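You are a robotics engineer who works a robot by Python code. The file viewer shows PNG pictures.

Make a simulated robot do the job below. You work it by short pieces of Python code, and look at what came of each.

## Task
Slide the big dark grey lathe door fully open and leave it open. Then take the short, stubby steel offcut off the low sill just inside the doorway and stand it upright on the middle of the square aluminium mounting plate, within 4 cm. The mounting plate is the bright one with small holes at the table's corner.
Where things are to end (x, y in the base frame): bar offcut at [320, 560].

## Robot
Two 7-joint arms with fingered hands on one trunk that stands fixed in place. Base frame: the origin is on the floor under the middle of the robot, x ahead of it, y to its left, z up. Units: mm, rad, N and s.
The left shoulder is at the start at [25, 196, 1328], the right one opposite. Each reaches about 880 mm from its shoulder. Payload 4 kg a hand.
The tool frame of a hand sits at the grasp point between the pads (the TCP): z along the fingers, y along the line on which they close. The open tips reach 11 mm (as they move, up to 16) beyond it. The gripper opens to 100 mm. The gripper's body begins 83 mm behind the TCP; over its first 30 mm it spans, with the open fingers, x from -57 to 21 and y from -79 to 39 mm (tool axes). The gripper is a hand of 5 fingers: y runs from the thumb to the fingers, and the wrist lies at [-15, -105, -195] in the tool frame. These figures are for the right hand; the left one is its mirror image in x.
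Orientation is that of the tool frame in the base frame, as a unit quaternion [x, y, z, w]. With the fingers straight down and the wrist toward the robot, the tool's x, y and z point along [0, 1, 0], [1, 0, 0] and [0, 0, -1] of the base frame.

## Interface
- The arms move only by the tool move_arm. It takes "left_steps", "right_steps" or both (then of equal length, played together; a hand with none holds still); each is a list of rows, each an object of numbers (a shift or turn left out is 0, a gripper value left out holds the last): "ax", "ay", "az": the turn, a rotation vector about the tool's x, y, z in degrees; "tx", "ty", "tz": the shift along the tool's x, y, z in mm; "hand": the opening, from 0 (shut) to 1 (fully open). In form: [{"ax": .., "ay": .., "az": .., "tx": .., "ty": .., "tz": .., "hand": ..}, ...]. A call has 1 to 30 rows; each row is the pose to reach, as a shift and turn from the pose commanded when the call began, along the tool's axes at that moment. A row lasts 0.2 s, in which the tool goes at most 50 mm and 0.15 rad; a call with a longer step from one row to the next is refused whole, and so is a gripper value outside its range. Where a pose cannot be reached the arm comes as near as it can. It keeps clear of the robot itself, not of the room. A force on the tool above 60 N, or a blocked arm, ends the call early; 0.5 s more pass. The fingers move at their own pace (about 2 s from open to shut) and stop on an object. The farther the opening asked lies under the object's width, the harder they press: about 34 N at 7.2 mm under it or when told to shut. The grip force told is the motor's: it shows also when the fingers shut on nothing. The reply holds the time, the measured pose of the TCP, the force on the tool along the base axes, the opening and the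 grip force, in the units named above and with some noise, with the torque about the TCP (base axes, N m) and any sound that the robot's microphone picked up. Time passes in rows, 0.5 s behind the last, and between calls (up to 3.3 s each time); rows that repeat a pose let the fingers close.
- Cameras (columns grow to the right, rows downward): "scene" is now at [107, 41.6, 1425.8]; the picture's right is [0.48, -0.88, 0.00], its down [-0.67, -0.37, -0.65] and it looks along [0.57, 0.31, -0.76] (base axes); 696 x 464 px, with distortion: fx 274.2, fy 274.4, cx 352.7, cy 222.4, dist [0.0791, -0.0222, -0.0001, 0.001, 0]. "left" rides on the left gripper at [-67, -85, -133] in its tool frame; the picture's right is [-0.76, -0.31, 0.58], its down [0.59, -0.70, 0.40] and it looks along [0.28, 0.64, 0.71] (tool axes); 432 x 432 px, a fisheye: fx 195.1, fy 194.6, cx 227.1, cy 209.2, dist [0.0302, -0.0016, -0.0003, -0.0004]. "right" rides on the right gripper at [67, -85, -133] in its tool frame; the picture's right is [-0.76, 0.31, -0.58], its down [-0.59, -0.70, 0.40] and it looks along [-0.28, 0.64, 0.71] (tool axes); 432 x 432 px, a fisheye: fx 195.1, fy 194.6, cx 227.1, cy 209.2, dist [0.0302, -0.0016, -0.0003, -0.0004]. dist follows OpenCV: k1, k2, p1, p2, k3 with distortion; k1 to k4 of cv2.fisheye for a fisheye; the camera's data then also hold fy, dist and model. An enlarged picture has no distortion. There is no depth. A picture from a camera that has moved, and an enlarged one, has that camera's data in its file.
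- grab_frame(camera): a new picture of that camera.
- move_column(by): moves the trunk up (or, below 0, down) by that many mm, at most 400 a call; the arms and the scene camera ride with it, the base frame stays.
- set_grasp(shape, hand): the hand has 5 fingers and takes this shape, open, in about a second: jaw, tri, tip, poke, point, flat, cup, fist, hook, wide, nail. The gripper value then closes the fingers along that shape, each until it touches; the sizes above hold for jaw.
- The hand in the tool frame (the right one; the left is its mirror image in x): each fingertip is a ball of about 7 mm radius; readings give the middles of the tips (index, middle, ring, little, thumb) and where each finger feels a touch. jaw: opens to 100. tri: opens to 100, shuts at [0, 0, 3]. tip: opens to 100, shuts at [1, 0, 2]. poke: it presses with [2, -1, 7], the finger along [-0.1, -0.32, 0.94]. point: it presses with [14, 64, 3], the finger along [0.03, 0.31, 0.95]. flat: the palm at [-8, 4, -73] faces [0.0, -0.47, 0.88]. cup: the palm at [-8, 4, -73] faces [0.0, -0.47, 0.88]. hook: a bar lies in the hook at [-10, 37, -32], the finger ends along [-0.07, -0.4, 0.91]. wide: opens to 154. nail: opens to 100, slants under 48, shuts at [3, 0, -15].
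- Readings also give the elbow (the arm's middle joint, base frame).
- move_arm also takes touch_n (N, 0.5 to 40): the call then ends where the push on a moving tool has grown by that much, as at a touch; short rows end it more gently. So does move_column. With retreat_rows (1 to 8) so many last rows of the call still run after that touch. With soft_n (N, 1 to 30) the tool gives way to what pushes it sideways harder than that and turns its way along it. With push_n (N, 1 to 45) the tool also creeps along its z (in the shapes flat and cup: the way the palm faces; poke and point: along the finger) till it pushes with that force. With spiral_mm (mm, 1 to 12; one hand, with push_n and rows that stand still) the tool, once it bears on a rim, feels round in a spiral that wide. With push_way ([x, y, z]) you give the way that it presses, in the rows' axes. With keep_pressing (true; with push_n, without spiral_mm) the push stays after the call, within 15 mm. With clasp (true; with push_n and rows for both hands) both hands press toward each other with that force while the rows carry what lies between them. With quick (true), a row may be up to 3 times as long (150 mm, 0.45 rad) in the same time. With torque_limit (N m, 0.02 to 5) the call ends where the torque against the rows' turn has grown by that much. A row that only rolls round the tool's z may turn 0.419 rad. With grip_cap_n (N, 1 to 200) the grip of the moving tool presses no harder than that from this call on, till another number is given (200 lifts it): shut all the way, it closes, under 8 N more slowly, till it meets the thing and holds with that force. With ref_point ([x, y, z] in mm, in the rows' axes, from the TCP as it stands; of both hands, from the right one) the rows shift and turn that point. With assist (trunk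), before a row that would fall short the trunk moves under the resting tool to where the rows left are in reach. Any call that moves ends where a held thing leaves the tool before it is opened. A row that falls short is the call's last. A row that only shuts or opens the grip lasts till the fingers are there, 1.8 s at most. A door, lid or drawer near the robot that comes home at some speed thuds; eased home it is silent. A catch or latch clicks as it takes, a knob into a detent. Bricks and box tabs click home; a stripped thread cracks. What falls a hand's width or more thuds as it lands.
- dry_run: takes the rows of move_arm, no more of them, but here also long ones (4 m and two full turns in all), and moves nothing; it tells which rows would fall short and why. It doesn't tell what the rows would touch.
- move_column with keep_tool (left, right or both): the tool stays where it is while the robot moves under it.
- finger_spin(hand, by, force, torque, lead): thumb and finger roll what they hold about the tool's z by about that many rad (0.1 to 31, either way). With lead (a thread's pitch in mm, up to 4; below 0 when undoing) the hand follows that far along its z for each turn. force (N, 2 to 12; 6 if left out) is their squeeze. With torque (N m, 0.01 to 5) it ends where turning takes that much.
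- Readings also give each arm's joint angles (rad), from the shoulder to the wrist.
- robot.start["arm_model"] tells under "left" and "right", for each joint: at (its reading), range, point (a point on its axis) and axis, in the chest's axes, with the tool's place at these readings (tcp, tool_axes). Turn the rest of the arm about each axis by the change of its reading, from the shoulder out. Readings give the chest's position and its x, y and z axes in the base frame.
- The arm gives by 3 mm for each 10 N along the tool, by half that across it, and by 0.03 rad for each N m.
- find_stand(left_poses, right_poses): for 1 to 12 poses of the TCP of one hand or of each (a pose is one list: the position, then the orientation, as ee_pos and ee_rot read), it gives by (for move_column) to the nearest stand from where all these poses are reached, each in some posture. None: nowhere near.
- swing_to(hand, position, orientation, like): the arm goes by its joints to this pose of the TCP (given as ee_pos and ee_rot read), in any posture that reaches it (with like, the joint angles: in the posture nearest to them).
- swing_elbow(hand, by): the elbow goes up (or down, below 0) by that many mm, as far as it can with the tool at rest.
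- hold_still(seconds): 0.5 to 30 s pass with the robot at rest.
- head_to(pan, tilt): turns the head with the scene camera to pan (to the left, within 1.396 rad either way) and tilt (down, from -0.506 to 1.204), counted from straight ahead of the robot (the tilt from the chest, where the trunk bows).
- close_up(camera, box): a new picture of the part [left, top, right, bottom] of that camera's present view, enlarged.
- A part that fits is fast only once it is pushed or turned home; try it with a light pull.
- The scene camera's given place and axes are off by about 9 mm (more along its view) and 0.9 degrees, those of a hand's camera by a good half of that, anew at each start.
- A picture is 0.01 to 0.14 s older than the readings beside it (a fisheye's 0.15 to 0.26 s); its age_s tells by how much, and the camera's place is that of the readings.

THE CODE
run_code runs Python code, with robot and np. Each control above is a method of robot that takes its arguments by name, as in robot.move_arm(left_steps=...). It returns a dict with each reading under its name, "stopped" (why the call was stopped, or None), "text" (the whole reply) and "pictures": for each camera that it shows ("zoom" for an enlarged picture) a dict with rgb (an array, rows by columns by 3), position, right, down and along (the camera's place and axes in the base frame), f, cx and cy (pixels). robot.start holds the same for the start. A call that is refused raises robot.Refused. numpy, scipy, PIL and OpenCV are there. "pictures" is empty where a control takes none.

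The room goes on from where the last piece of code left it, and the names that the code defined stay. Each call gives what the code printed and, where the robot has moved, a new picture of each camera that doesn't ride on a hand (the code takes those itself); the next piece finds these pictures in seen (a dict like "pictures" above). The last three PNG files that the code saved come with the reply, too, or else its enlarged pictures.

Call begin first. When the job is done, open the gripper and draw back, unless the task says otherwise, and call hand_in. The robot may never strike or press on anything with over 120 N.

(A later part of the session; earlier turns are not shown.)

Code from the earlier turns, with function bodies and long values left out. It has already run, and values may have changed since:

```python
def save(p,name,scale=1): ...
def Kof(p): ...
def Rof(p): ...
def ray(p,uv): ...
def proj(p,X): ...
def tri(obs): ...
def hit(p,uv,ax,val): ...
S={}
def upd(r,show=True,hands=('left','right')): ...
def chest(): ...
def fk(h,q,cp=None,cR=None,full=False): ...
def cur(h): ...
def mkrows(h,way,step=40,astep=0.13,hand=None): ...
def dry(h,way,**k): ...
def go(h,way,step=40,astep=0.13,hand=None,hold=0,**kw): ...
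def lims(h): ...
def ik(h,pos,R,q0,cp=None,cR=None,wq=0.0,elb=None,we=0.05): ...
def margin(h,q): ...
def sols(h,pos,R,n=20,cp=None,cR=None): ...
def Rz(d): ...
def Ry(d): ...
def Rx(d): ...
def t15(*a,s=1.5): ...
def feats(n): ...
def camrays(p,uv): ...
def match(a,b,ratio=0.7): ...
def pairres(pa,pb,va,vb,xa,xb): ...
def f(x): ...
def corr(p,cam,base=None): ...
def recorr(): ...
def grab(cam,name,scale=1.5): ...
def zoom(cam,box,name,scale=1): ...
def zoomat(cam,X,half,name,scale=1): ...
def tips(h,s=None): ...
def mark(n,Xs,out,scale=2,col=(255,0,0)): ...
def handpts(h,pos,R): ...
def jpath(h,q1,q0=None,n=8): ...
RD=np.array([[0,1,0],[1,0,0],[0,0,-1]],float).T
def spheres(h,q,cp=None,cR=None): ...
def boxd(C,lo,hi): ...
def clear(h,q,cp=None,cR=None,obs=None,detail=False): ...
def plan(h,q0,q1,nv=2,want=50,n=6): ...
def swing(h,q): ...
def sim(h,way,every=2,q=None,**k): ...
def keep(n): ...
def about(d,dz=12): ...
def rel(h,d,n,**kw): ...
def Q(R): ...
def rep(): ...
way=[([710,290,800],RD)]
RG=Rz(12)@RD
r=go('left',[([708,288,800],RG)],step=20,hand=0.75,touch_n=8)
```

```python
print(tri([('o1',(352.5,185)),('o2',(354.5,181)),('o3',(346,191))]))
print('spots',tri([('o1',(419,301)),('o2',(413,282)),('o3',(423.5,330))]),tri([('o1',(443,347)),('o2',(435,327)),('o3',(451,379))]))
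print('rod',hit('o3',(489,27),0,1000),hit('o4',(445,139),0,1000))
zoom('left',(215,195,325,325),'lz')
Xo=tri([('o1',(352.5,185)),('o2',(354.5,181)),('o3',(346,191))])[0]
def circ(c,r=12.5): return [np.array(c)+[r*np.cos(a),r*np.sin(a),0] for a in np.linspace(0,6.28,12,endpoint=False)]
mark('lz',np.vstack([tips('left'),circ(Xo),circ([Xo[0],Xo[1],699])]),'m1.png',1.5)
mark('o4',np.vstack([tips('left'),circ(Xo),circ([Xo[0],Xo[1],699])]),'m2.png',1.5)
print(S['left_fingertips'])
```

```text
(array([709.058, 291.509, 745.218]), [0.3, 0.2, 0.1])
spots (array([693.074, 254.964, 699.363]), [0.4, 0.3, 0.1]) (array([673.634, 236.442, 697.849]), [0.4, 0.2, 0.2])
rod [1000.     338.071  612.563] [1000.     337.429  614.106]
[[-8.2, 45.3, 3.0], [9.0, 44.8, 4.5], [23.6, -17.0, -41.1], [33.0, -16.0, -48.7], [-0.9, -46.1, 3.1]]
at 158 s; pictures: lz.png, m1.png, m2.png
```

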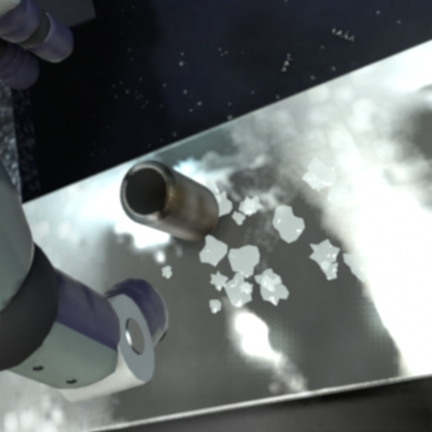

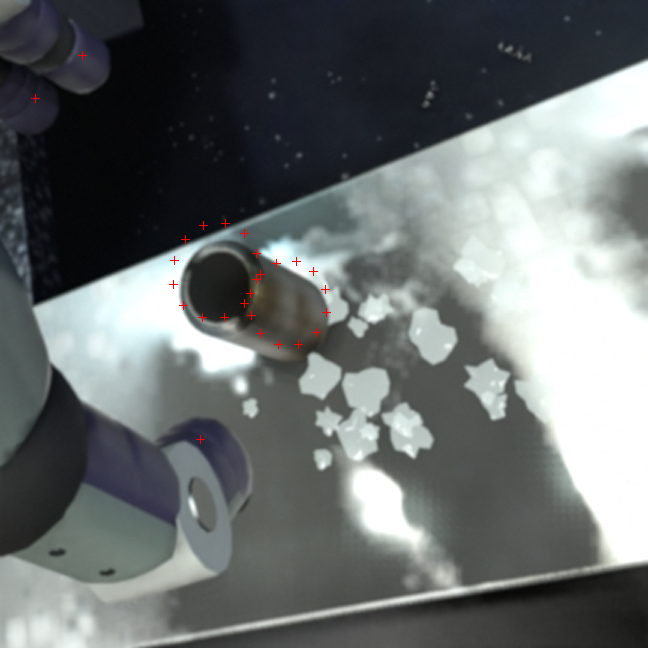

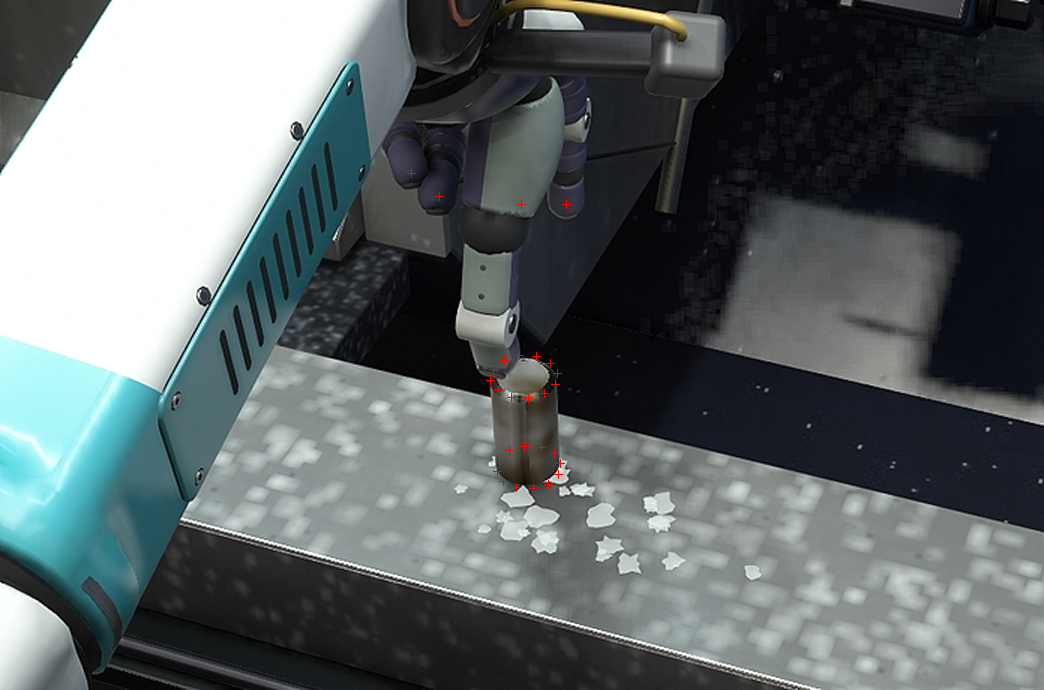

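```python
r=go('left',[([708,291.3,775],RG)],step=10,touch_n=5)
if not r['stopped']:
    r=go('left',[([708,291.3,727],RG)],step=6,touch_n=4)
rep()
zoomat('scene',[710,292,735],30,'o5');zoom('left',(190,180,300,340),'lz',1.5);
```

```text
t 159.3 stopped: None
  left [708.2, 290.5, 776.3] [0.63, 0.776, 0.001, 0.0] F [-0.4, 0.8, -0.8] T [0.02, 0.02, 0.03] w 71.9 gf 0.0 
     q [0.796, 0.236, -0.119, 1.075, 0.133, -1.147, 0.213] elb [286.9, 275.7, 934.4]
  > left joints allow a turn about the tool's z of: [1.047, -1.047]
  > stops so far: 1
t 161.8 stopped: None
  left [707.9, 290.9, 728.4] [0.627, 0.779, -0.001, -0.001] F [-0.5, -0.5, 0.6] T [0.0, 0.0, -0.01] w 71.9 gf 0.1 
     q [0.784, 0.218, -0.124, 0.944, 0.115, -1.005, 0.222] elb [284.8, 266.9, 931.1]
  > left joints allow a turn about the tool's z of: [0.873, -0.873]
  > stops so far: 1
  chest [23.3, -1.2, 1167.3] [0.997, -0.0001, -0.0775] L [('sill', 11), ('table', 61), ('turretbox', 80)] R [('self', 115), ('cable', 123)]
at 162 s; pictures: scene, o5.png, lz.png
```

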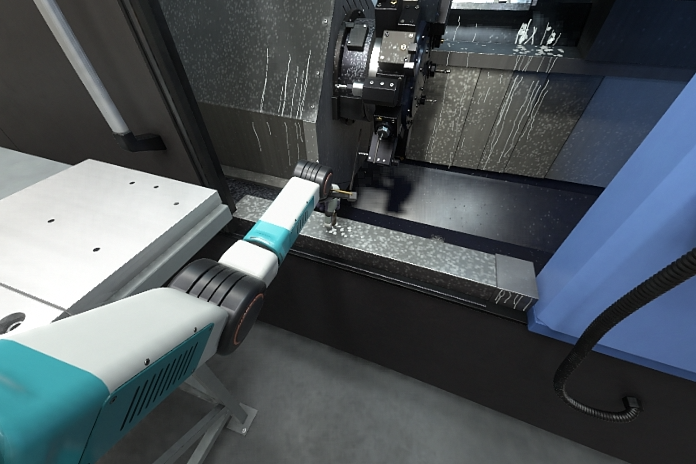

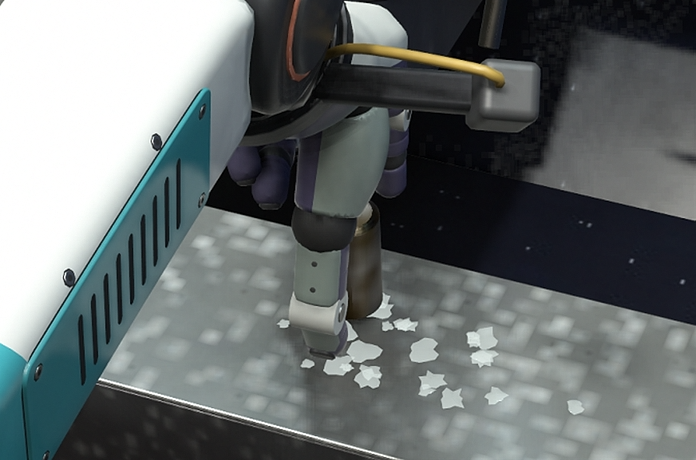

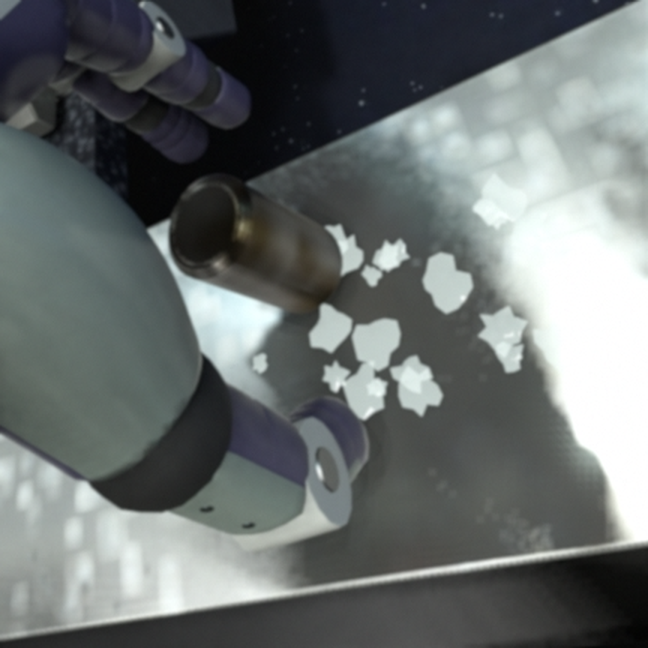

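```python
upd(robot.move_arm(left_steps=[dict(hand=0.38)]*3),hands=('left',));print(S['left_fingertips'])
zoom('left',(195,195,285,305),'lz',1.5)
mark('lz',np.vstack([tips('left'),circ([708,291,745]),circ([708,291,699])]),'m1.png',1.5)
zoomat('scene',[710,292,730],20,'o5')
mark('o5',np.vstack([tips('left'),circ([708,291,745]),circ([708,291,699])]),'m2.png',1.2)
```

```text
t 163.6 stopped: None
  left [707.8, 291.1, 728.4] [0.627, 0.779, -0.001, -0.001] F [-0.1, 0.2, 0.6] T [0.02, -0.02, -0.02] w 37.3 gf 0.0 
     q [0.784, 0.218, -0.124, 0.944, 0.115, -1.005, 0.222] elb [284.8, 266.9, 931.1]
  > left joints allow a turn about the tool's z of: [0.873, -0.873]
  > stops so far: 1
[[-8.1, 24.8, 3.9], [8.8, 25.6, 3.0], [23.3, -17.7, -40.8], [33.0, -16.0, -48.7], [-0.5, -26.0, 3.2]]
at 164 s; pictures: scene, m1.png, o5.png, m2.png
```

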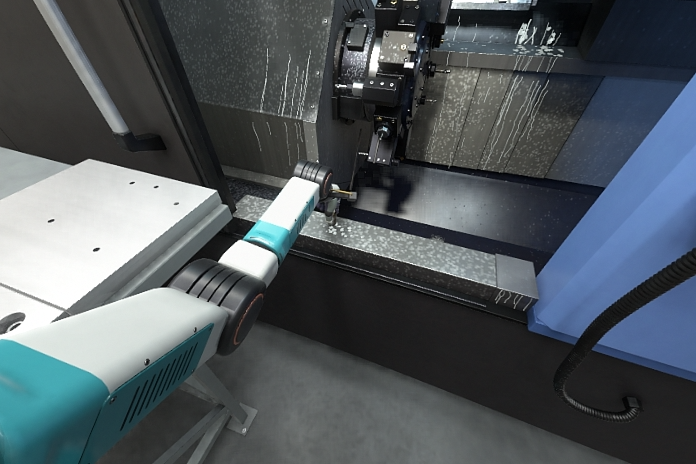

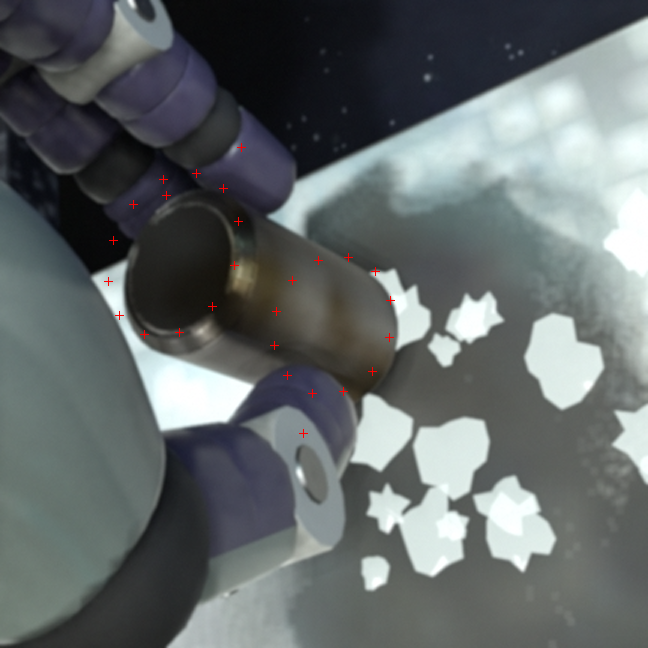

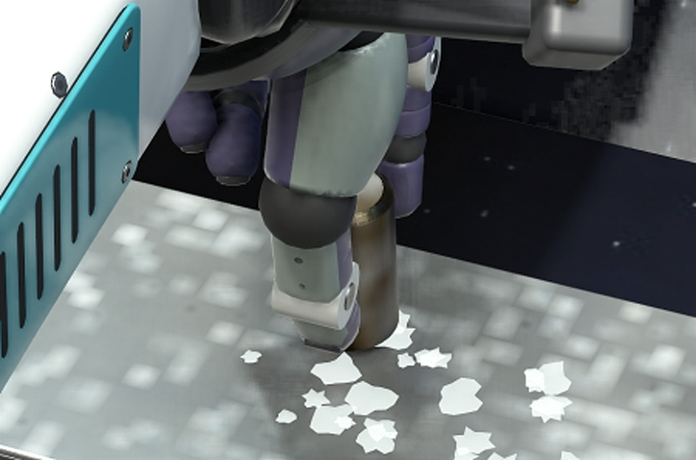

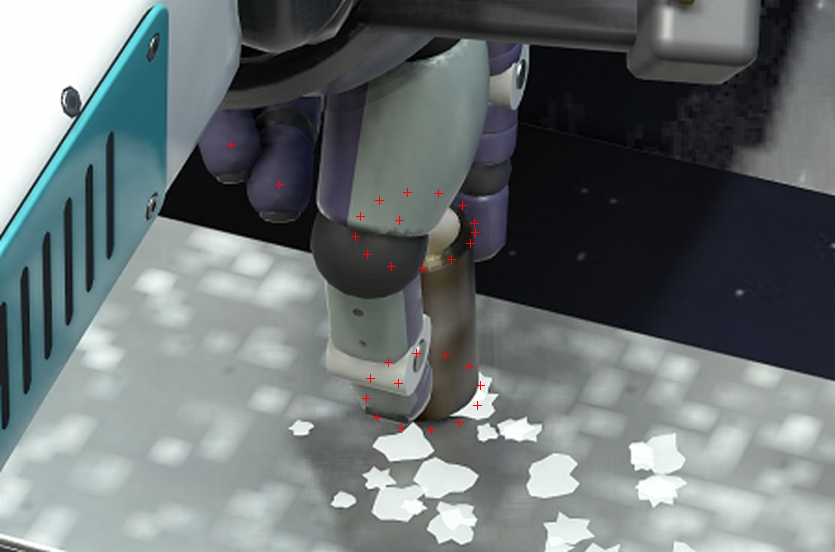

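```python
upd(robot.move_arm(left_steps=[dict(hand=0.0)]*4,grip_cap_n=6),hands=('left',));print(S['left_fingertips'])
upd(robot.move_arm(left_steps=[dict(hand=0.0)]*4,grip_cap_n=20),hands=('left',));print(S['left_fingertips'],S.get('left_mean force'))
zoom('left',(195,195,285,305),'lz',1.5);zoomat('scene',[710,292,730],20,'o5');
```

```text
t 165.8 stopped: None
  left [707.9, 290.9, 728.3] [0.627, 0.779, -0.001, -0.001] F [0.7, -0.3, 0.0] T [0.01, -0.04, 0.01] w 20.3 gf 4.2 
     q [0.784, 0.218, -0.124, 0.944, 0.113, -1.005, 0.222] elb [284.8, 266.9, 931.1]
  > left_touch: [[-5.9, 12.8, 3.5], [6.0, 12.0, 3.9], -, -, [0.7, -9.7, 3.6]]
  > left joints allow a turn about the tool's z of: [0.873, -0.873]
  > stops so far: 1
[[-8.3, 17.9, 3.2], [9.3, 17.9, 4.1], [22.7, -18.9, -49.8], [32.3, -16.7, -58.2], [0.0, -15.7, 3.1]]
t 166.7 stopped: None
  left [707.9, 290.9, 728.3] [0.627, 0.779, 0.0, 0.0] F [0.2, -0.4, 0.3] T [0.0, 0.02, 0.0] w 18.5 gf 13.8 
     q [0.782, 0.218, -0.124, 0.944, 0.115, -1.005, 0.222] elb [284.8, 266.9, 931.1]
  > left_touch: [[-4.5, 12.4, 3.9], [7.6, 12.5, 3.8], -, -, [0.0, -9.5, 2.9]]
  > left joints allow a turn about the tool's z of: [0.873, -0.873]
  > stops so far: 1
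[[-8.2, 16.4, 3.5], [10.3, 17.4, 5.0], [22.5, -18.5, -54.3], [31.2, -16.6, -61.4], [-1.1, -15.4, 3.3]] [-0.05, -0.31, -0.05]
at 167 s; pictures: scene, lz.png, o5.png
```

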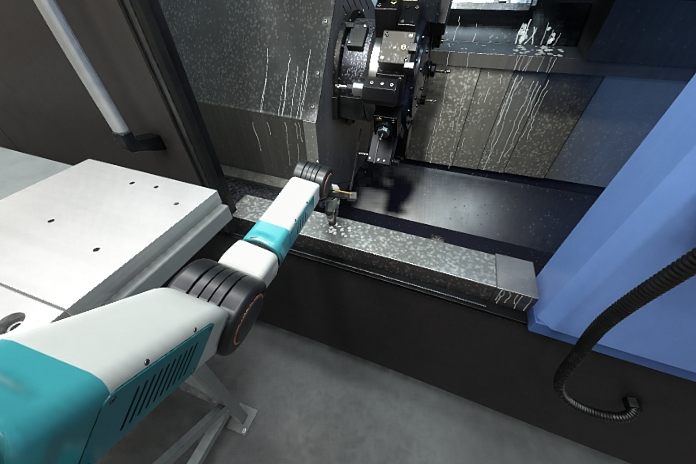

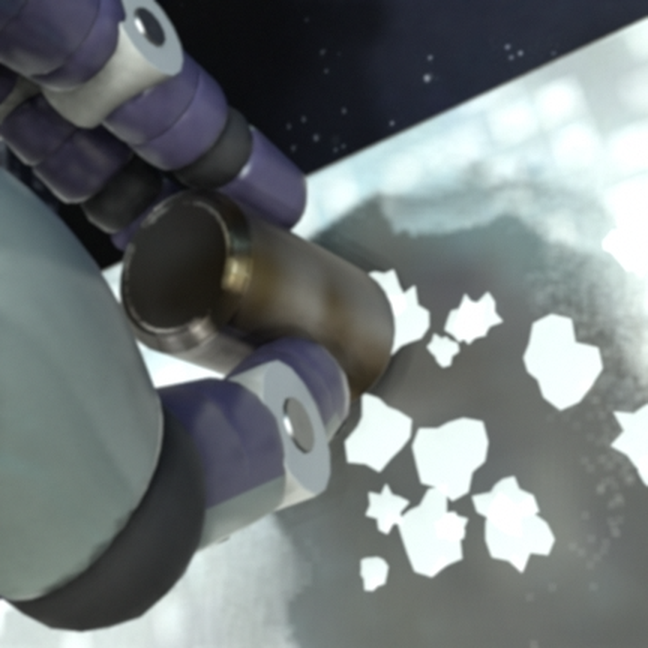

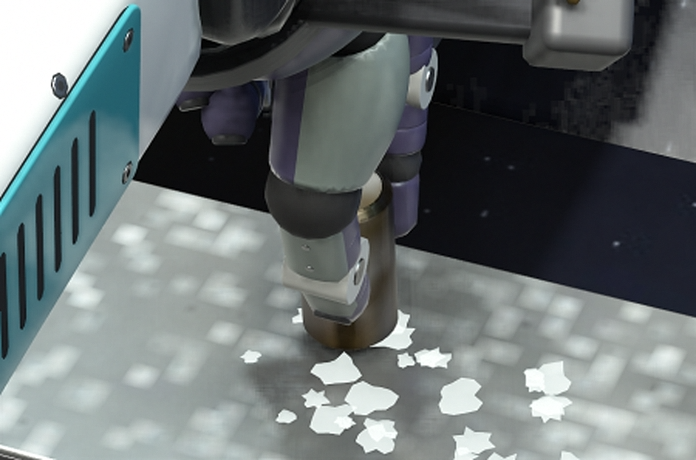

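```python
zg=S['left_ee_pos'][2]
r=rel('left',[0,0,10],5)
upd(robot.hold_still(seconds=2),hands=('left',));print(S.get('left_mean force'))
zoom('left',(195,195,285,305),'lz',1.5);zoomat('scene',[710,292,735],20,'o5');
```

```text
t 168.6 stopped: None
  left [707.2, 290.7, 737.9] [0.627, 0.779, -0.001, -0.001] F [-0.5, 0.5, -1.7] T [-0.01, 0.03, 0.0] w 17.1 gf 19.9 
     q [0.782, 0.222, -0.122, 0.979, 0.117, -1.038, 0.222] elb [282.6, 268.2, 930.4]
  > left_touch: [[-6.4, 13.0, 3.4], [5.9, 12.7, 3.7], -, -, [0.2, -9.1, 2.8]]
  > left joints allow a turn about the tool's z of: [0.873, -1.047]
  > stops so far: 1
t 170.6 stopped: None
  left [707.3, 290.7, 737.9] [0.627, 0.779, -0.001, -0.001] F [-0.6, 0.4, -1.8] T [0.0, 0.01, 0.01] w 17.1 gf 19.5 
     q [0.782, 0.222, -0.122, 0.979, 0.117, -1.038, 0.222] elb [282.6, 268.2, 930.4]
  > left_touch: [[-6.7, 12.5, 3.7], [6.4, 13.1, 5.0], -, -, [-0.1, -10.7, 3.6]]
  > stops so far: 1
[-0.22, 0.1, -1.66]
at 171 s; pictures: scene, lz.png, o5.png
```

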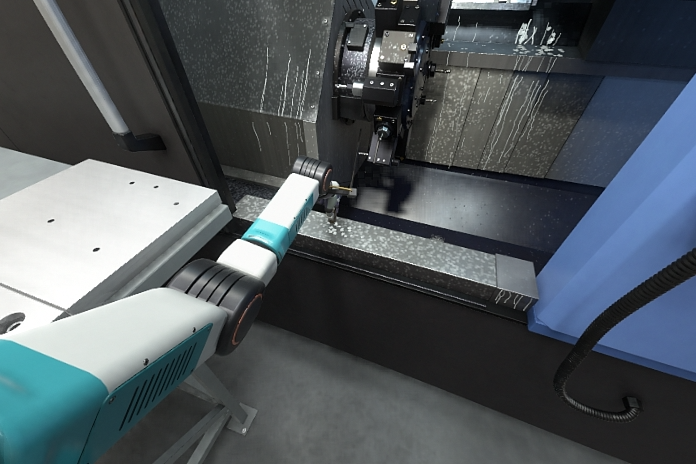

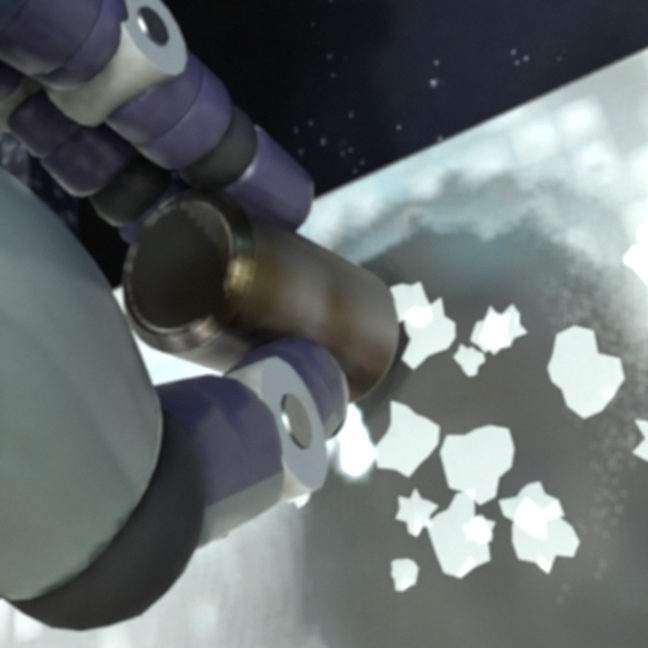

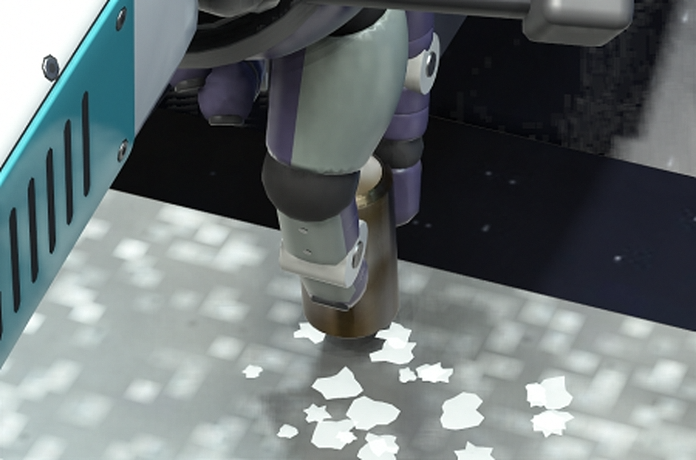

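```python
r=go('left',[([700,285,775],RG),([670,215,830],RG)],step=15);rep()
if not r['stopped']:
  for by in(120,230):
    r=upd(robot.move_column(by=by));d=rep()
    if r['stopped'] or d['table']<40: break
zoom('left',(195,195,285,305),'lz',1.5);
```

```text
t 173.2 stopped: None
  left [669.3, 216.3, 830.1] [0.63, 0.776, -0.001, 0.001] F [0.1, -0.3, -1.7] T [-0.04, 0.01, -0.02] w 17.1 gf 19.8 
     q [0.721, 0.213, -0.229, 1.428, 0.089, -1.415, 0.382] elb [268.1, 262.4, 916.3]
  > left_touch: [[-6.9, 12.8, 3.2], [6.5, 13.0, 3.6], -, -, [-1.1, -10.4, 2.4]]
  > left joints allow a turn about the tool's z of: [1.571, -1.571]
  > stops so far: 1
  chest [23.6, -1.0, 1167.1] [0.997, -0.0001, -0.0778] L [('table', 67), ('conv', 97), ('sill', 112)] R [('self', 115), ('cable', 123)]
t 175.2 stopped: None
  left [670.6, 215.4, 949.5] [0.63, 0.776, -0.001, 0.0] F [-1.1, 0.6, -1.6] T [-0.03, 0.0, 0.02] w 17.1 gf 19.7 
     q [0.703, 0.145, -0.157, 1.342, 0.028, -1.381, 0.312] elb [263.3, 241.8, 1039.6]
  right [294.2, -268.4, 664.2] [-0.381, 0.642, -0.307, 0.591] F [0.0, 0.9, 0.0] T [-0.04, 0.0, -0.03] w 100.1 gf 0.0 
     q [-0.529, 0.485, -0.199, 1.501, -1.011, 0.223, -1.206] elb [-106.9, -350.7, 1013.8]
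  > left_touch: [[-7.1, 12.4, 3.4], [6.4, 12.8, 3.1], -, -, [-0.7, -9.8, 3.3]]
  > stops so far: 1
  chest [7.7, 0.6, 1286.8] [0.9997, -0.0001, -0.0258] L [('table', 109), ('self', 115), ('conv', 131)] R [('self', 105), ('cable', 123)]
t 178.6 stopped: None
  left [669.7, 216.8, 1178.3] [0.63, 0.776, -0.001, 0.001] F [-0.1, -0.2, -1.6] T [0.0, 0.01, -0.02] w 17.4 gf 20.3 
     q [0.696, 0.105, -0.105, 1.307, -0.014, -1.367, 0.269] elb [262.3, 229.4, 1273.6]
  right [293.9, -269.0, 895.3] [-0.381, 0.642, -0.307, 0.591] F [1.1, 0.1, 1.0] T [0.01, 0.01, 0.02] w 100.1 gf 0.0 
     q [-0.534, 0.506, -0.223, 1.501, -1.0, 0.206, -1.192] elb [-108.1, -356.0, 1244.9]
  > left_touch: [[-6.7, 12.7, 3.2], [7.9, 12.9, 3.2], -, -, [-1.0, -9.9, 2.8]]
  > stops so far: 1
  chest [1.2, -0.4, 1515.6] [1.0, -0.0001, -0.0008] L [('self', 107), ('turretbox', 155), ('turret', 190)] R [('self', 101), ('cable', 121)]
at 179 s; pictures: scene, lz.png
```

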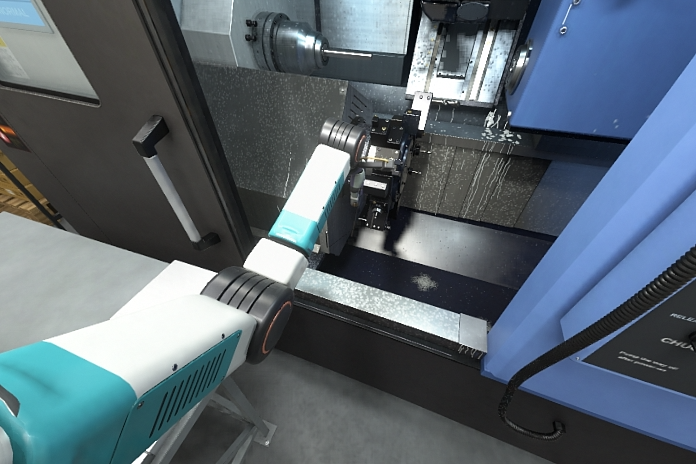

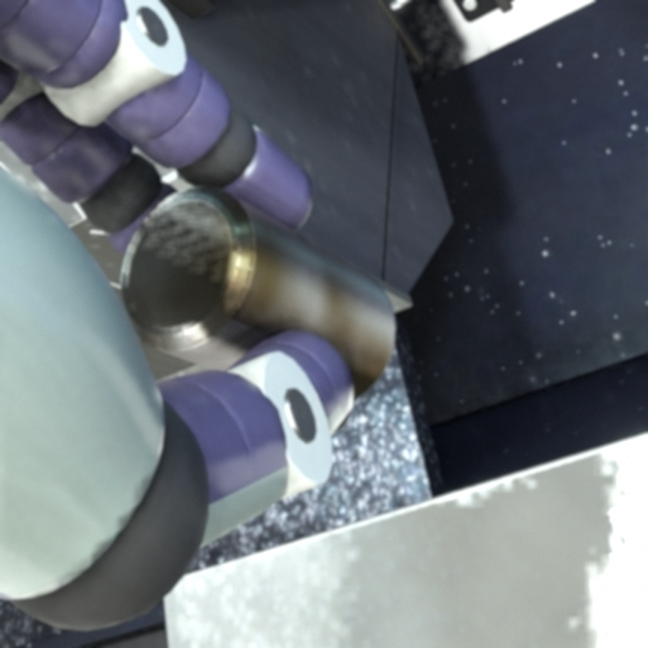

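```python
qe,e=ik('left',np.array([520,260,1150.]),RG,[0.6,0.85,-0.8,1.8,0.55,-1.2,0.8]);print(qe,fk('left',qe,full=True)[2][3])
for yaw in(20,45):
    R=Rz(yaw)@RD;print(yaw)
    way=[([520,260,1150],RG),([400,450,1100],R),([320,560,1060],R),([320,560,981],R)]
    sim('left',way,every=3)
    sim('left',way,every=3,q=ik('left',*cur('left'),[0.9,0.6,-0.9,1.3,0.5,-1.1,0.8])[0])
```

```text
[ 0.551  0.881 -0.762  1.905  0.469 -1.303  0.991] [ 162.294  446.91  1327.455]
20
0 [ 632.  228. 1171.] e 0.000 m 0.54 [ 0.58  0.13 -0.08  1.48  0.01 -1.43  0.26] elb [ 232.  239. 1247.] [('self', 90), ('turretbox', 177)]
3 [ 520.  260. 1150.] e 0.000 m 0.49 [ 0.25  0.21  0.    1.91  0.07 -1.52  0.24] elb [ 132.  268. 1198.] [('self', 76), ('conv', 142)]
6 [ 460.  355. 1125.] e 0.000 m 0.53 [ 0.04  0.32  0.22  1.98  0.22 -1.43  0.18] elb [  64.  309. 1194.] [('conv2', 111), ('conv', 115)]
9 [ 400.  450. 1100.] e 0.000 m 0.57 [-0.14  0.39  0.45  1.94  0.39 -1.31  0.09] elb [   4.  339. 1203.] [('conv2', 76), ('conv', 121)]
12 [ 340.  532. 1070.] e 0.000 m 0.71 [-0.29  0.46  0.63  1.81  0.61 -1.15 -0.09] elb [ -43.  363. 1222.] [('conv2', 51), ('table', 98)]
15 [320. 560. 981.] e 0.000 m 0.83 [-0.29  0.43  0.61  1.52  0.68 -0.9  -0.28] elb [ -41.  355. 1217.] [('table', 9), ('conv2', 12)]
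0 [ 632.  228. 1171.] e 0.000 m 0.75 [ 0.87  0.64 -0.9   1.48  0.53 -1.26  0.87] elb [ 253.  382. 1343.] [('turretbox', 177), ('conv2', 220)]
3 [ 520.  260. 1150.] e 0.000 m 0.61 [ 0.62  0.92 -0.86  1.91  0.49 -1.27  1.05] elb [ 168.  455. 1343.] [('conv2', 166), ('conv3', 214)]
6 [ 460.  355. 1125.] e 0.000 m 0.53 [ 0.4   1.21 -0.8   1.98  0.51 -1.05  1.16] elb [  95.  509. 1394.] [('conv3', 149), ('table', 160)]
9 [ 400.  450. 1100.] e 0.000 m 0.57 [ 0.18  1.48 -0.81  1.94  0.46 -0.73  1.37] elb [  51.  535. 1467.] [('conv3', 123), ('table', 128)]
12 [ 340.  532. 1070.] e 0.000 m 0.71 [ 0.04  1.63 -0.94  1.81  0.17 -0.4   1.72] elb [  39.  540. 1513.] [('table', 98), ('conv3', 118)]
15 [320. 560. 981.] e 0.000 m 0.99 [ 0.04  1.42 -1.02  1.52 -0.15 -0.28  1.93] elb [  40.  531. 1441.] [('table', 9), ('conv2', 84)]
45
0 [ 632.  228. 1171.] e 0.000 m 0.54 [ 0.58  0.13 -0.08  1.48  0.01 -1.43  0.26] elb [ 232.  239. 1247.] [('self', 90), ('turretbox', 177)]
3 [ 520.  260. 1150.] e 0.000 m 0.49 [ 0.25  0.21  0.    1.91  0.07 -1.52  0.24] elb [ 132.  268. 1198.] [('self', 76), ('conv', 142)]
6 [ 460.  355. 1125.] e 0.000 m 0.52 [ 0.07  0.25  0.2   1.99  0.02 -1.49  0.36] elb [  73.  286. 1187.] [('self', 94), ('conv', 116)]
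9 [ 400.  450. 1100.] e 0.000 m 0.54 [-0.06  0.26  0.41  1.98 -0.01 -1.43  0.46] elb [  30.  295. 1186.] [('self', 104), ('conv2', 110)]
12 [ 340.  532. 1070.] e 0.000 m 0.63 [-0.21  0.34  0.6   1.88  0.2  -1.26  0.35] elb [ -21.  325. 1199.] [('conv2', 65), ('table', 98)]
15 [320. 560. 981.] e 0.000 m 0.72 [-0.23  0.31  0.61  1.61  0.22 -0.96  0.28] elb [ -28.  318. 1198.] [('table', 9), ('conv2', 26)]
0 [ 632.  228. 1171.] e 0.000 m 0.75 [ 0.87  0.64 -0.9   1.48  0.53 -1.26  0.87] elb [ 253.  382. 1343.] [('turretbox', 177), ('conv2', 220)]
3 [ 520.  260. 1150.] e 0.000 m 0.61 [ 0.62  0.92 -0.86  1.91  0.49 -1.27  1.05] elb [ 168.  455. 1343.] [('conv2', 166), ('conv3', 214)]
6 [ 460.  355. 1125.] e 0.000 m 0.52 [ 0.41  1.14 -0.79  1.99  0.44 -1.24  1.35] elb [ 104.  499. 1376.] [('table', 158), ('conv3', 160)]
9 [ 400.  450. 1100.] e 0.000 m 0.54 [ 0.2   1.35 -0.75  1.98  0.43 -1.15  1.67] elb [  61.  526. 1427.] [('table', 128), ('conv3', 132)]
12 [ 340.  532. 1070.] e 0.000 m 0.63 [ 0.    1.56 -0.82  1.88  0.33 -0.8   1.89] elb [  42.  539. 1491.] [('table', 98), ('conv3', 119)]
15 [320. 560. 981.] e 0.000 m 0.90 [-0.04  1.37 -0.86  1.61  0.16 -0.66  1.92] elb [  37.  527. 1423.] [('table', 9), ('conv2', 100)]
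at 179 s; pictures: none, as the robot has not moved
```

```python
RP=Rz(30)@RD
r=go('left',[([560,245,1160],RG)],step=22)
if not r['stopped']:
    r=upd(robot.swing_elbow(hand='left',by=100),hands=('left',));rep()
    way=[([400,450,1100],RP),([320,560,1060],RP)]
    q=sim('left',way+[([320,560,981],RP)],every=4,step=22)
    if not r['stopped'] and fk('left',q,full=True)[2][3][2]>1330:
        r=go('left',way,step=22);rep()
upd(robot.head_to(pan=0.9,tilt=0.95),False)
grab('left','l6',2);
```

```text
t 180.3 stopped: None
  left [562.2, 245.2, 1160.6] [0.629, 0.777, 0.003, 0.003] F [0.4, -0.8, -1.2] T [0.01, 0.05, -0.01] w 17.2 gf 19.7 
     q [0.379, 0.284, -0.138, 1.772, 0.112, -1.489, 0.367] elb [171.2, 288.0, 1223.1]
  > left_touch: [[-5.7, 12.0, 3.4], [8.0, 12.9, 3.3], -, -, [-0.5, -10.1, 3.5]]
  > left joints allow a turn about the tool's z of: [2.793, -2.793]
  > stops so far: 1
t 181.8 stopped: None
  left [562.2, 244.7, 1160.6] [0.628, 0.778, 0.002, 0.002] F [-0.2, 0.0, -1.9] T [0.01, 0.0, 0.01] w 17.2 gf 20.1 
     q [0.642, 0.763, -0.763, 1.772, 0.461, -1.328, 0.918] elb [194.8, 417.2, 1323.7]
  > left_touch: [[-6.3, 12.7, 3.3], [8.4, 12.8, 2.8], -, -, [0.4, -10.3, 2.7]]
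  > stops so far: 1
  chest [0.9, 0.0, 1516.1] [1.0, -0.0002, -0.0006] L [('conv2', 161), ('turretbox', 232), ('self', 234)] R [('self', 100), ('cable', 122)]
0 [ 550.  260. 1156.] e 0.000 m 0.69 [ 0.6   0.81 -0.74  1.81  0.46 -1.32  0.95] elb [ 182.  430. 1321.] [('conv2', 154), ('table', 230)]
4 [ 500.  324. 1137.] e 0.000 m 0.60 [ 0.43  0.99 -0.67  1.91  0.47 -1.24  1.07] elb [ 126.  473. 1341.] [('conv2', 152), ('door', 182)]
8 [ 450.  387. 1119.] e 0.000 m 0.55 [ 0.22  1.19 -0.61  1.97  0.47 -1.11  1.22] elb [  76.  508. 1382.] [('table', 149), ('conv3', 150)]
12 [ 400.  450. 1100.] e 0.000 m 0.55 [-0.    1.4  -0.57  1.97  0.43 -0.92  1.45] elb [  46.  531. 1441.] [('conv3', 127), ('table', 128)]
16 [ 354.  513. 1077.] e 0.000 m 0.63 [-0.18  1.58 -0.63  1.88  0.3  -0.63  1.72] elb [  42.  539. 1499.] [('table', 105), ('conv3', 119)]
20 [ 320.  560. 1040.] e 0.000 m 0.78 [-0.23  1.58 -0.73  1.73  0.08 -0.46  1.93] elb [  39.  539. 1495.] [('table', 68), ('conv3', 117)]
23 [320. 560. 981.] e 0.000 m 0.95 [-0.19  1.38 -0.72  1.56  0.07 -0.44  1.78] elb [  27.  529. 1428.] [('table', 9), ('conv2', 89)]
t 186.2 stopped: None
  left [317.4, 559.7, 1061.9] [0.5, 0.866, -0.001, 0.0] F [-0.6, 0.1, -1.6] T [-0.01, 0.02, -0.01] w 16.8 gf 19.9 
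     q [-0.216, 1.656, -0.761, 1.787, 0.073, -0.463, 1.991] elb [44.2, 540.0, 1524.0]
  > left_touch: [[-5.1, 12.2, 2.9], [7.1, 12.4, 2.8], -, -, [0.8, -10.3, 3.0]]
  > left joints allow a turn about the tool's z of: [0.349, -2.618]
  > stops so far: 1
  chest [0.7, 0.6, 1516.7] [1.0, -0.0001, -0.0004] L [('table', 89), ('conv3', 116), ('conv2', 131)] R [('self', 100), ('cable', 122)]
at 188 s; pictures: scene, l6.png
```

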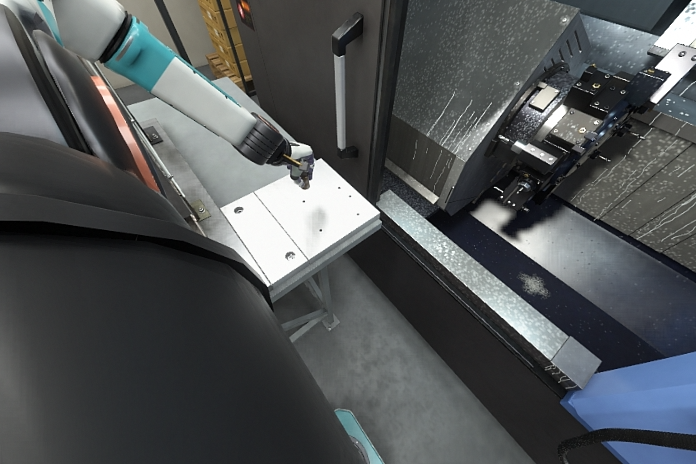

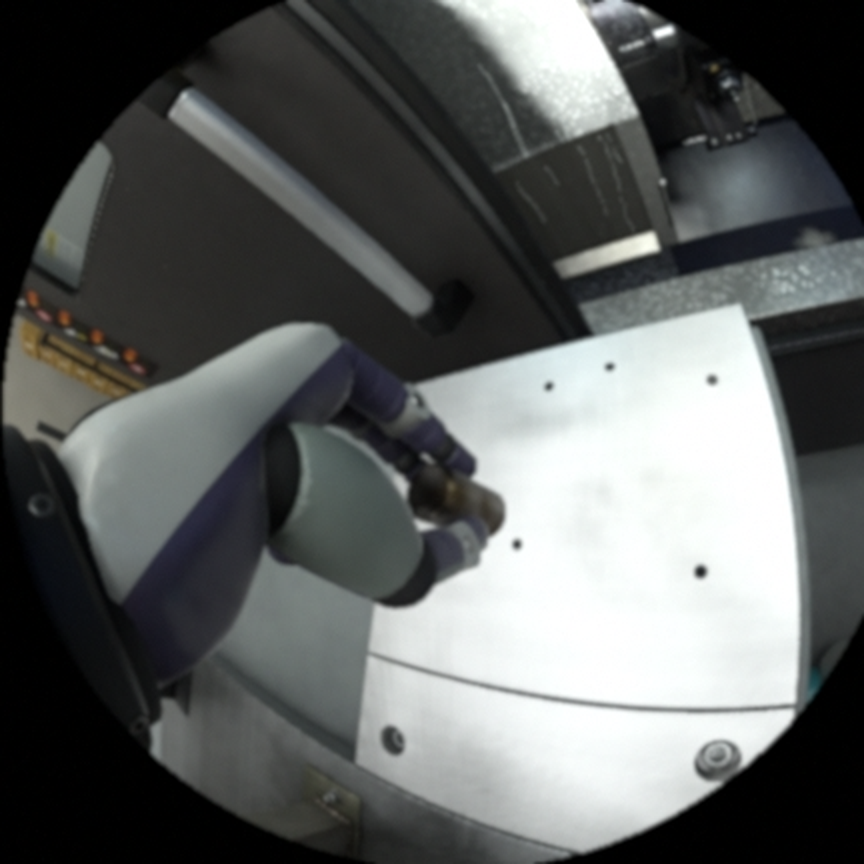

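```python
keep('s20')
for nm,u in(('c1',(741,305)),('seam r',(797,707)),('seam l',(368,654)),('hole',(517,544)),('hole',(701,571)),('hole',(549,386))):
    print(nm,hit('l6',(u[0]/2-.25,u[1]/2-.25),2,951))
for u in((174,260),(265,288),(196,387),(86,341),(167,318),(201,341)): print(u,hit('s19',u,2,951))
p0,R0=cur('left')
zoomat('scene',p0,20,'o6');zoom('left',(195,195,285,305),'lz',1.5)
mark('o6',np.vstack([tips('left'),circ(p0+[0,0,17]),circ(p0+[0,0,-29.5])]),'m2.png',1.2)
```

```text
c1 [464.01  405.985 951.   ]
seam r [209.474 402.794 951.   ]
seam l [207.976 712.225 951.   ]
hole [310.907 582.028 951.   ]
hole [290.325 461.507 951.   ]
hole [430.681 561.057 951.   ]
(174, 260) [467.245 716.603 951.   ]
(265, 288) [469.544 410.115 951.   ]
(196, 387) [217.406 409.184 951.   ]
(86, 341) [216.311 712.986 951.   ]
(167, 318) [316.969 587.936 951.   ]
(201, 341) [296.836 468.656 951.   ]
at 188 s; pictures: o6.png, lz.png, m2.png
```

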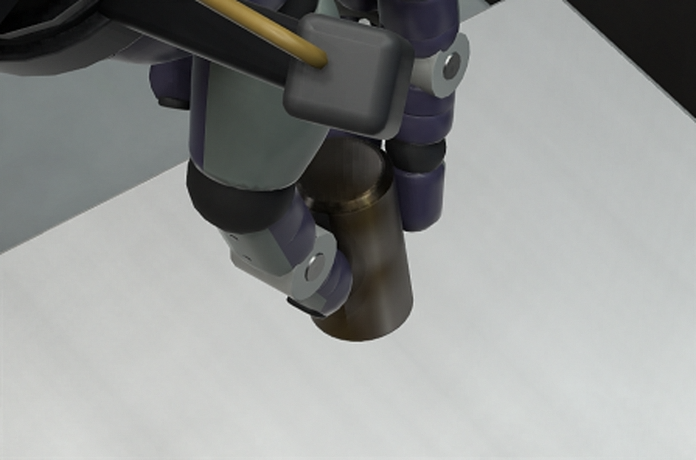

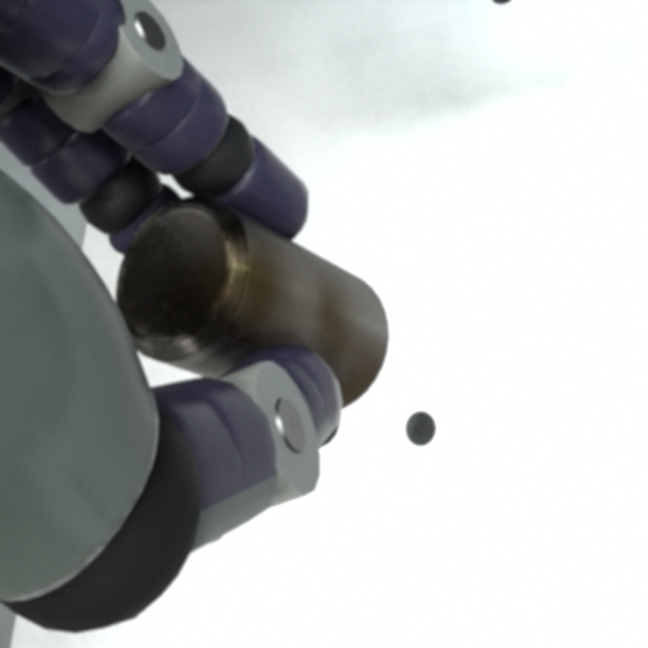

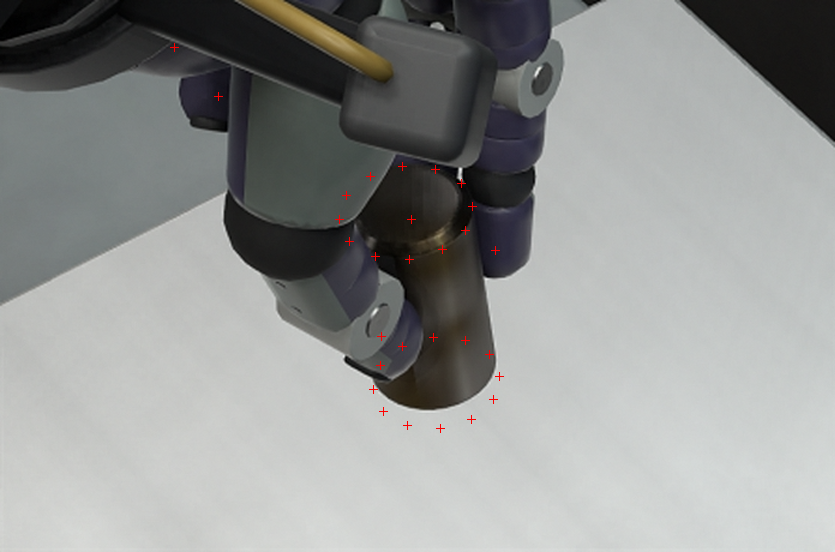

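```python
r=go('left',[([322,560,1000],RP)],step=10,touch_n=4)
if not r['stopped']:
    r=go('left',[([322,560,990],RP)],step=3,touch_n=3)
if not r['stopped']:
    r=rel('left',[0,0,-18],24,touch_n=2.5)
upd(robot.hold_still(seconds=1.5),hands=('left',));print(S.get('left_mean force'))
zoomat('scene',cur('left')[0],20,'o6');zoom('left',(195,195,285,305),'lz',1.5);
```

```text
t 190.5 stopped: None
  left [322.2, 561.0, 999.2] [0.5, 0.866, 0.001, -0.001] F [-0.3, -0.2, -1.7] T [0.0, 0.02, 0.02] w 16.6 gf 20.0 
     q [-0.176, 1.431, -0.737, 1.613, 0.093, -0.45, 1.796] elb [30.1, 532.5, 1446.7]
  > left_touch: [[-5.6, 11.9, 3.1], [7.8, 12.8, 2.6], -, -, [0.4, -10.9, 2.9]]
  > left joints allow a turn about the tool's z of: [5.76, -3.142]
  > stops so far: 1
t 191.6 stopped: None
  left [322.7, 559.7, 991.1] [0.501, 0.866, -0.001, -0.001] F [-0.4, 0.5, -1.8] T [0.02, -0.01, 0.04] w 16.6 gf 19.9 
     q [-0.171, 1.4, -0.738, 1.587, 0.084, -0.447, 1.782] elb [28.0, 526.9, 1436.9]
  > left_touch: [[-6.3, 13.0, 2.8], [6.7, 13.5, 2.1], -, -, [-0.1, -10.1, 3.3]]
  > left joints allow a turn about the tool's z of: [2.269, -3.142]
  > stops so far: 1
t 195.2 stopped: stopped in row 15 (left hand): the force on the tool changed by as much as was asked; the commanded pose now lies on the row's line, as far along as the tool got
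  left [323.1, 559.6, 981.1] [0.501, 0.866, -0.001, -0.001] F [-0.3, 0.4, -1.3] T [-0.01, 0.0, 0.03] w 16.6 gf 19.6 
     q [-0.157, 1.368, -0.742, 1.555, 0.086, -0.438, 1.756] elb [29.9, 527.8, 1429.3]
  > left_touch: [[-6.0, 12.3, 3.0], [8.0, 13.2, 3.3], -, -, [1.1, -10.0, 3.1]]
  > left joints allow a turn about the tool's z of: [2.094, -2.967]
  > stops so far: 1
  > stopped in row 15 (left hand): the force on the tool changed by as much as was asked; the commanded pose now lies on the row's line, as far along as the tool got
t 196.7 stopped: None
  left [323.2, 559.7, 981.0] [0.501, 0.866, -0.001, -0.001] F [-0.2, 0.5, -0.6] T [-0.01, -0.02, -0.02] w 16.6 gf 20.7 
     q [-0.157, 1.368, -0.742, 1.553, 0.086, -0.438, 1.756] elb [29.9, 527.8, 1429.3]
  > left_touch: [[-6.6, 12.0, 3.1], [7.8, 12.8, 4.0], -, -, [0.8, -10.2, 3.4]]
  > stops so far: 1
[-0.15, -0.22, -0.54]
at 197 s; pictures: scene, o6.png, lz.png
```

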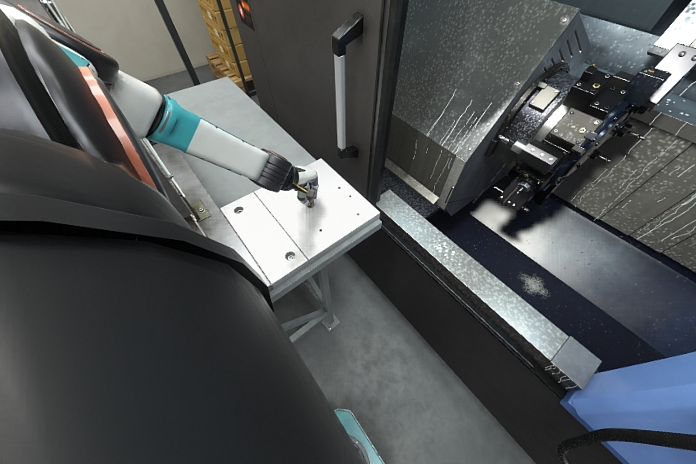

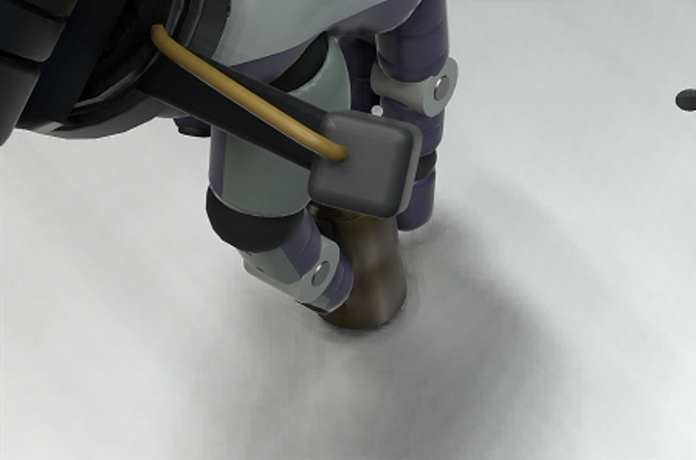

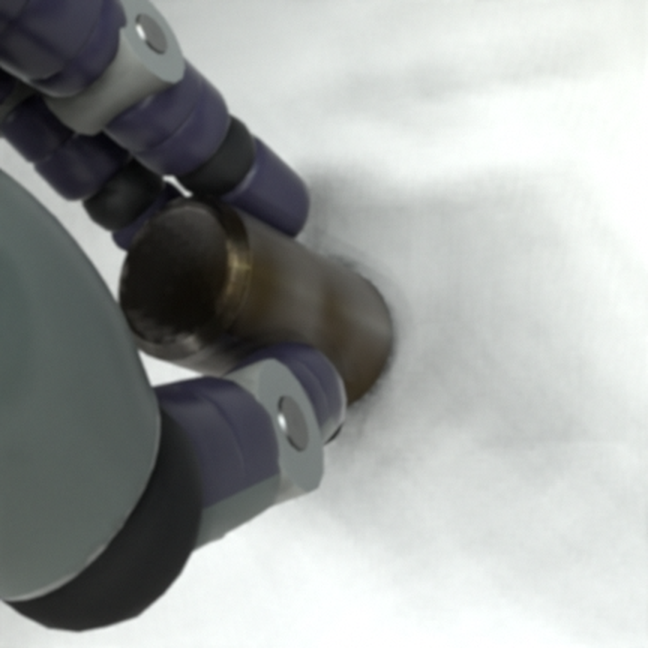

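```python
rel('left',[0,0,-0.6],2)
upd(robot.move_arm(left_steps=[dict(hand=h) for h in(0.14,0.17,0.2,0.22,0.24,0.26,0.28,0.31,0.35,0.4,0.46,0.53,0.6,0.65,0.65,0.65)]),hands=('left',));print(S['left_fingertips'])
zoomat('scene',cur('left')[0],20,'o6');zoom('left',(195,195,285,305),'lz',1.5);
```

```text
t 197.4 stopped: None
  left [322.9, 560.2, 980.0] [0.499, 0.867, 0.0, 0.0] F [0.6, -1.2, -2.0] T [-0.02, 0.03, -0.02] w 16.6 gf 20.0 
     q [-0.159, 1.368, -0.74, 1.559, 0.082, -0.442, 1.761] elb [27.6, 528.0, 1427.6]
  > left_touch: [[-5.8, 12.3, 3.2], [7.5, 13.8, 3.1], -, -, [0.7, -9.6, 2.6]]
  > left joints allow a turn about the tool's z of: [2.094, -3.142]
  > stops so far: 1
t 202.2 stopped: None
  left [323.1, 560.4, 979.6] [0.501, 0.866, -0.001, -0.002] F [0.7, 0.1, 0.2] T [-0.01, 0.01, 0.03] w 65.0 gf 0.0 
     q [-0.159, 1.367, -0.74, 1.555, 0.082, -0.44, 1.758] elb [25.6, 529.4, 1430.3]
  > left joints allow a turn about the tool's z of: [2.094, -3.142]
  > stops so far: 1
[[-9.5, 40.4, 4.9], [8.0, 38.8, 4.0], [22.4, -16.7, -41.5], [32.8, -15.6, -49.1], [0.3, -39.9, 3.1]]
at 202 s; pictures: scene, o6.png, lz.png
```

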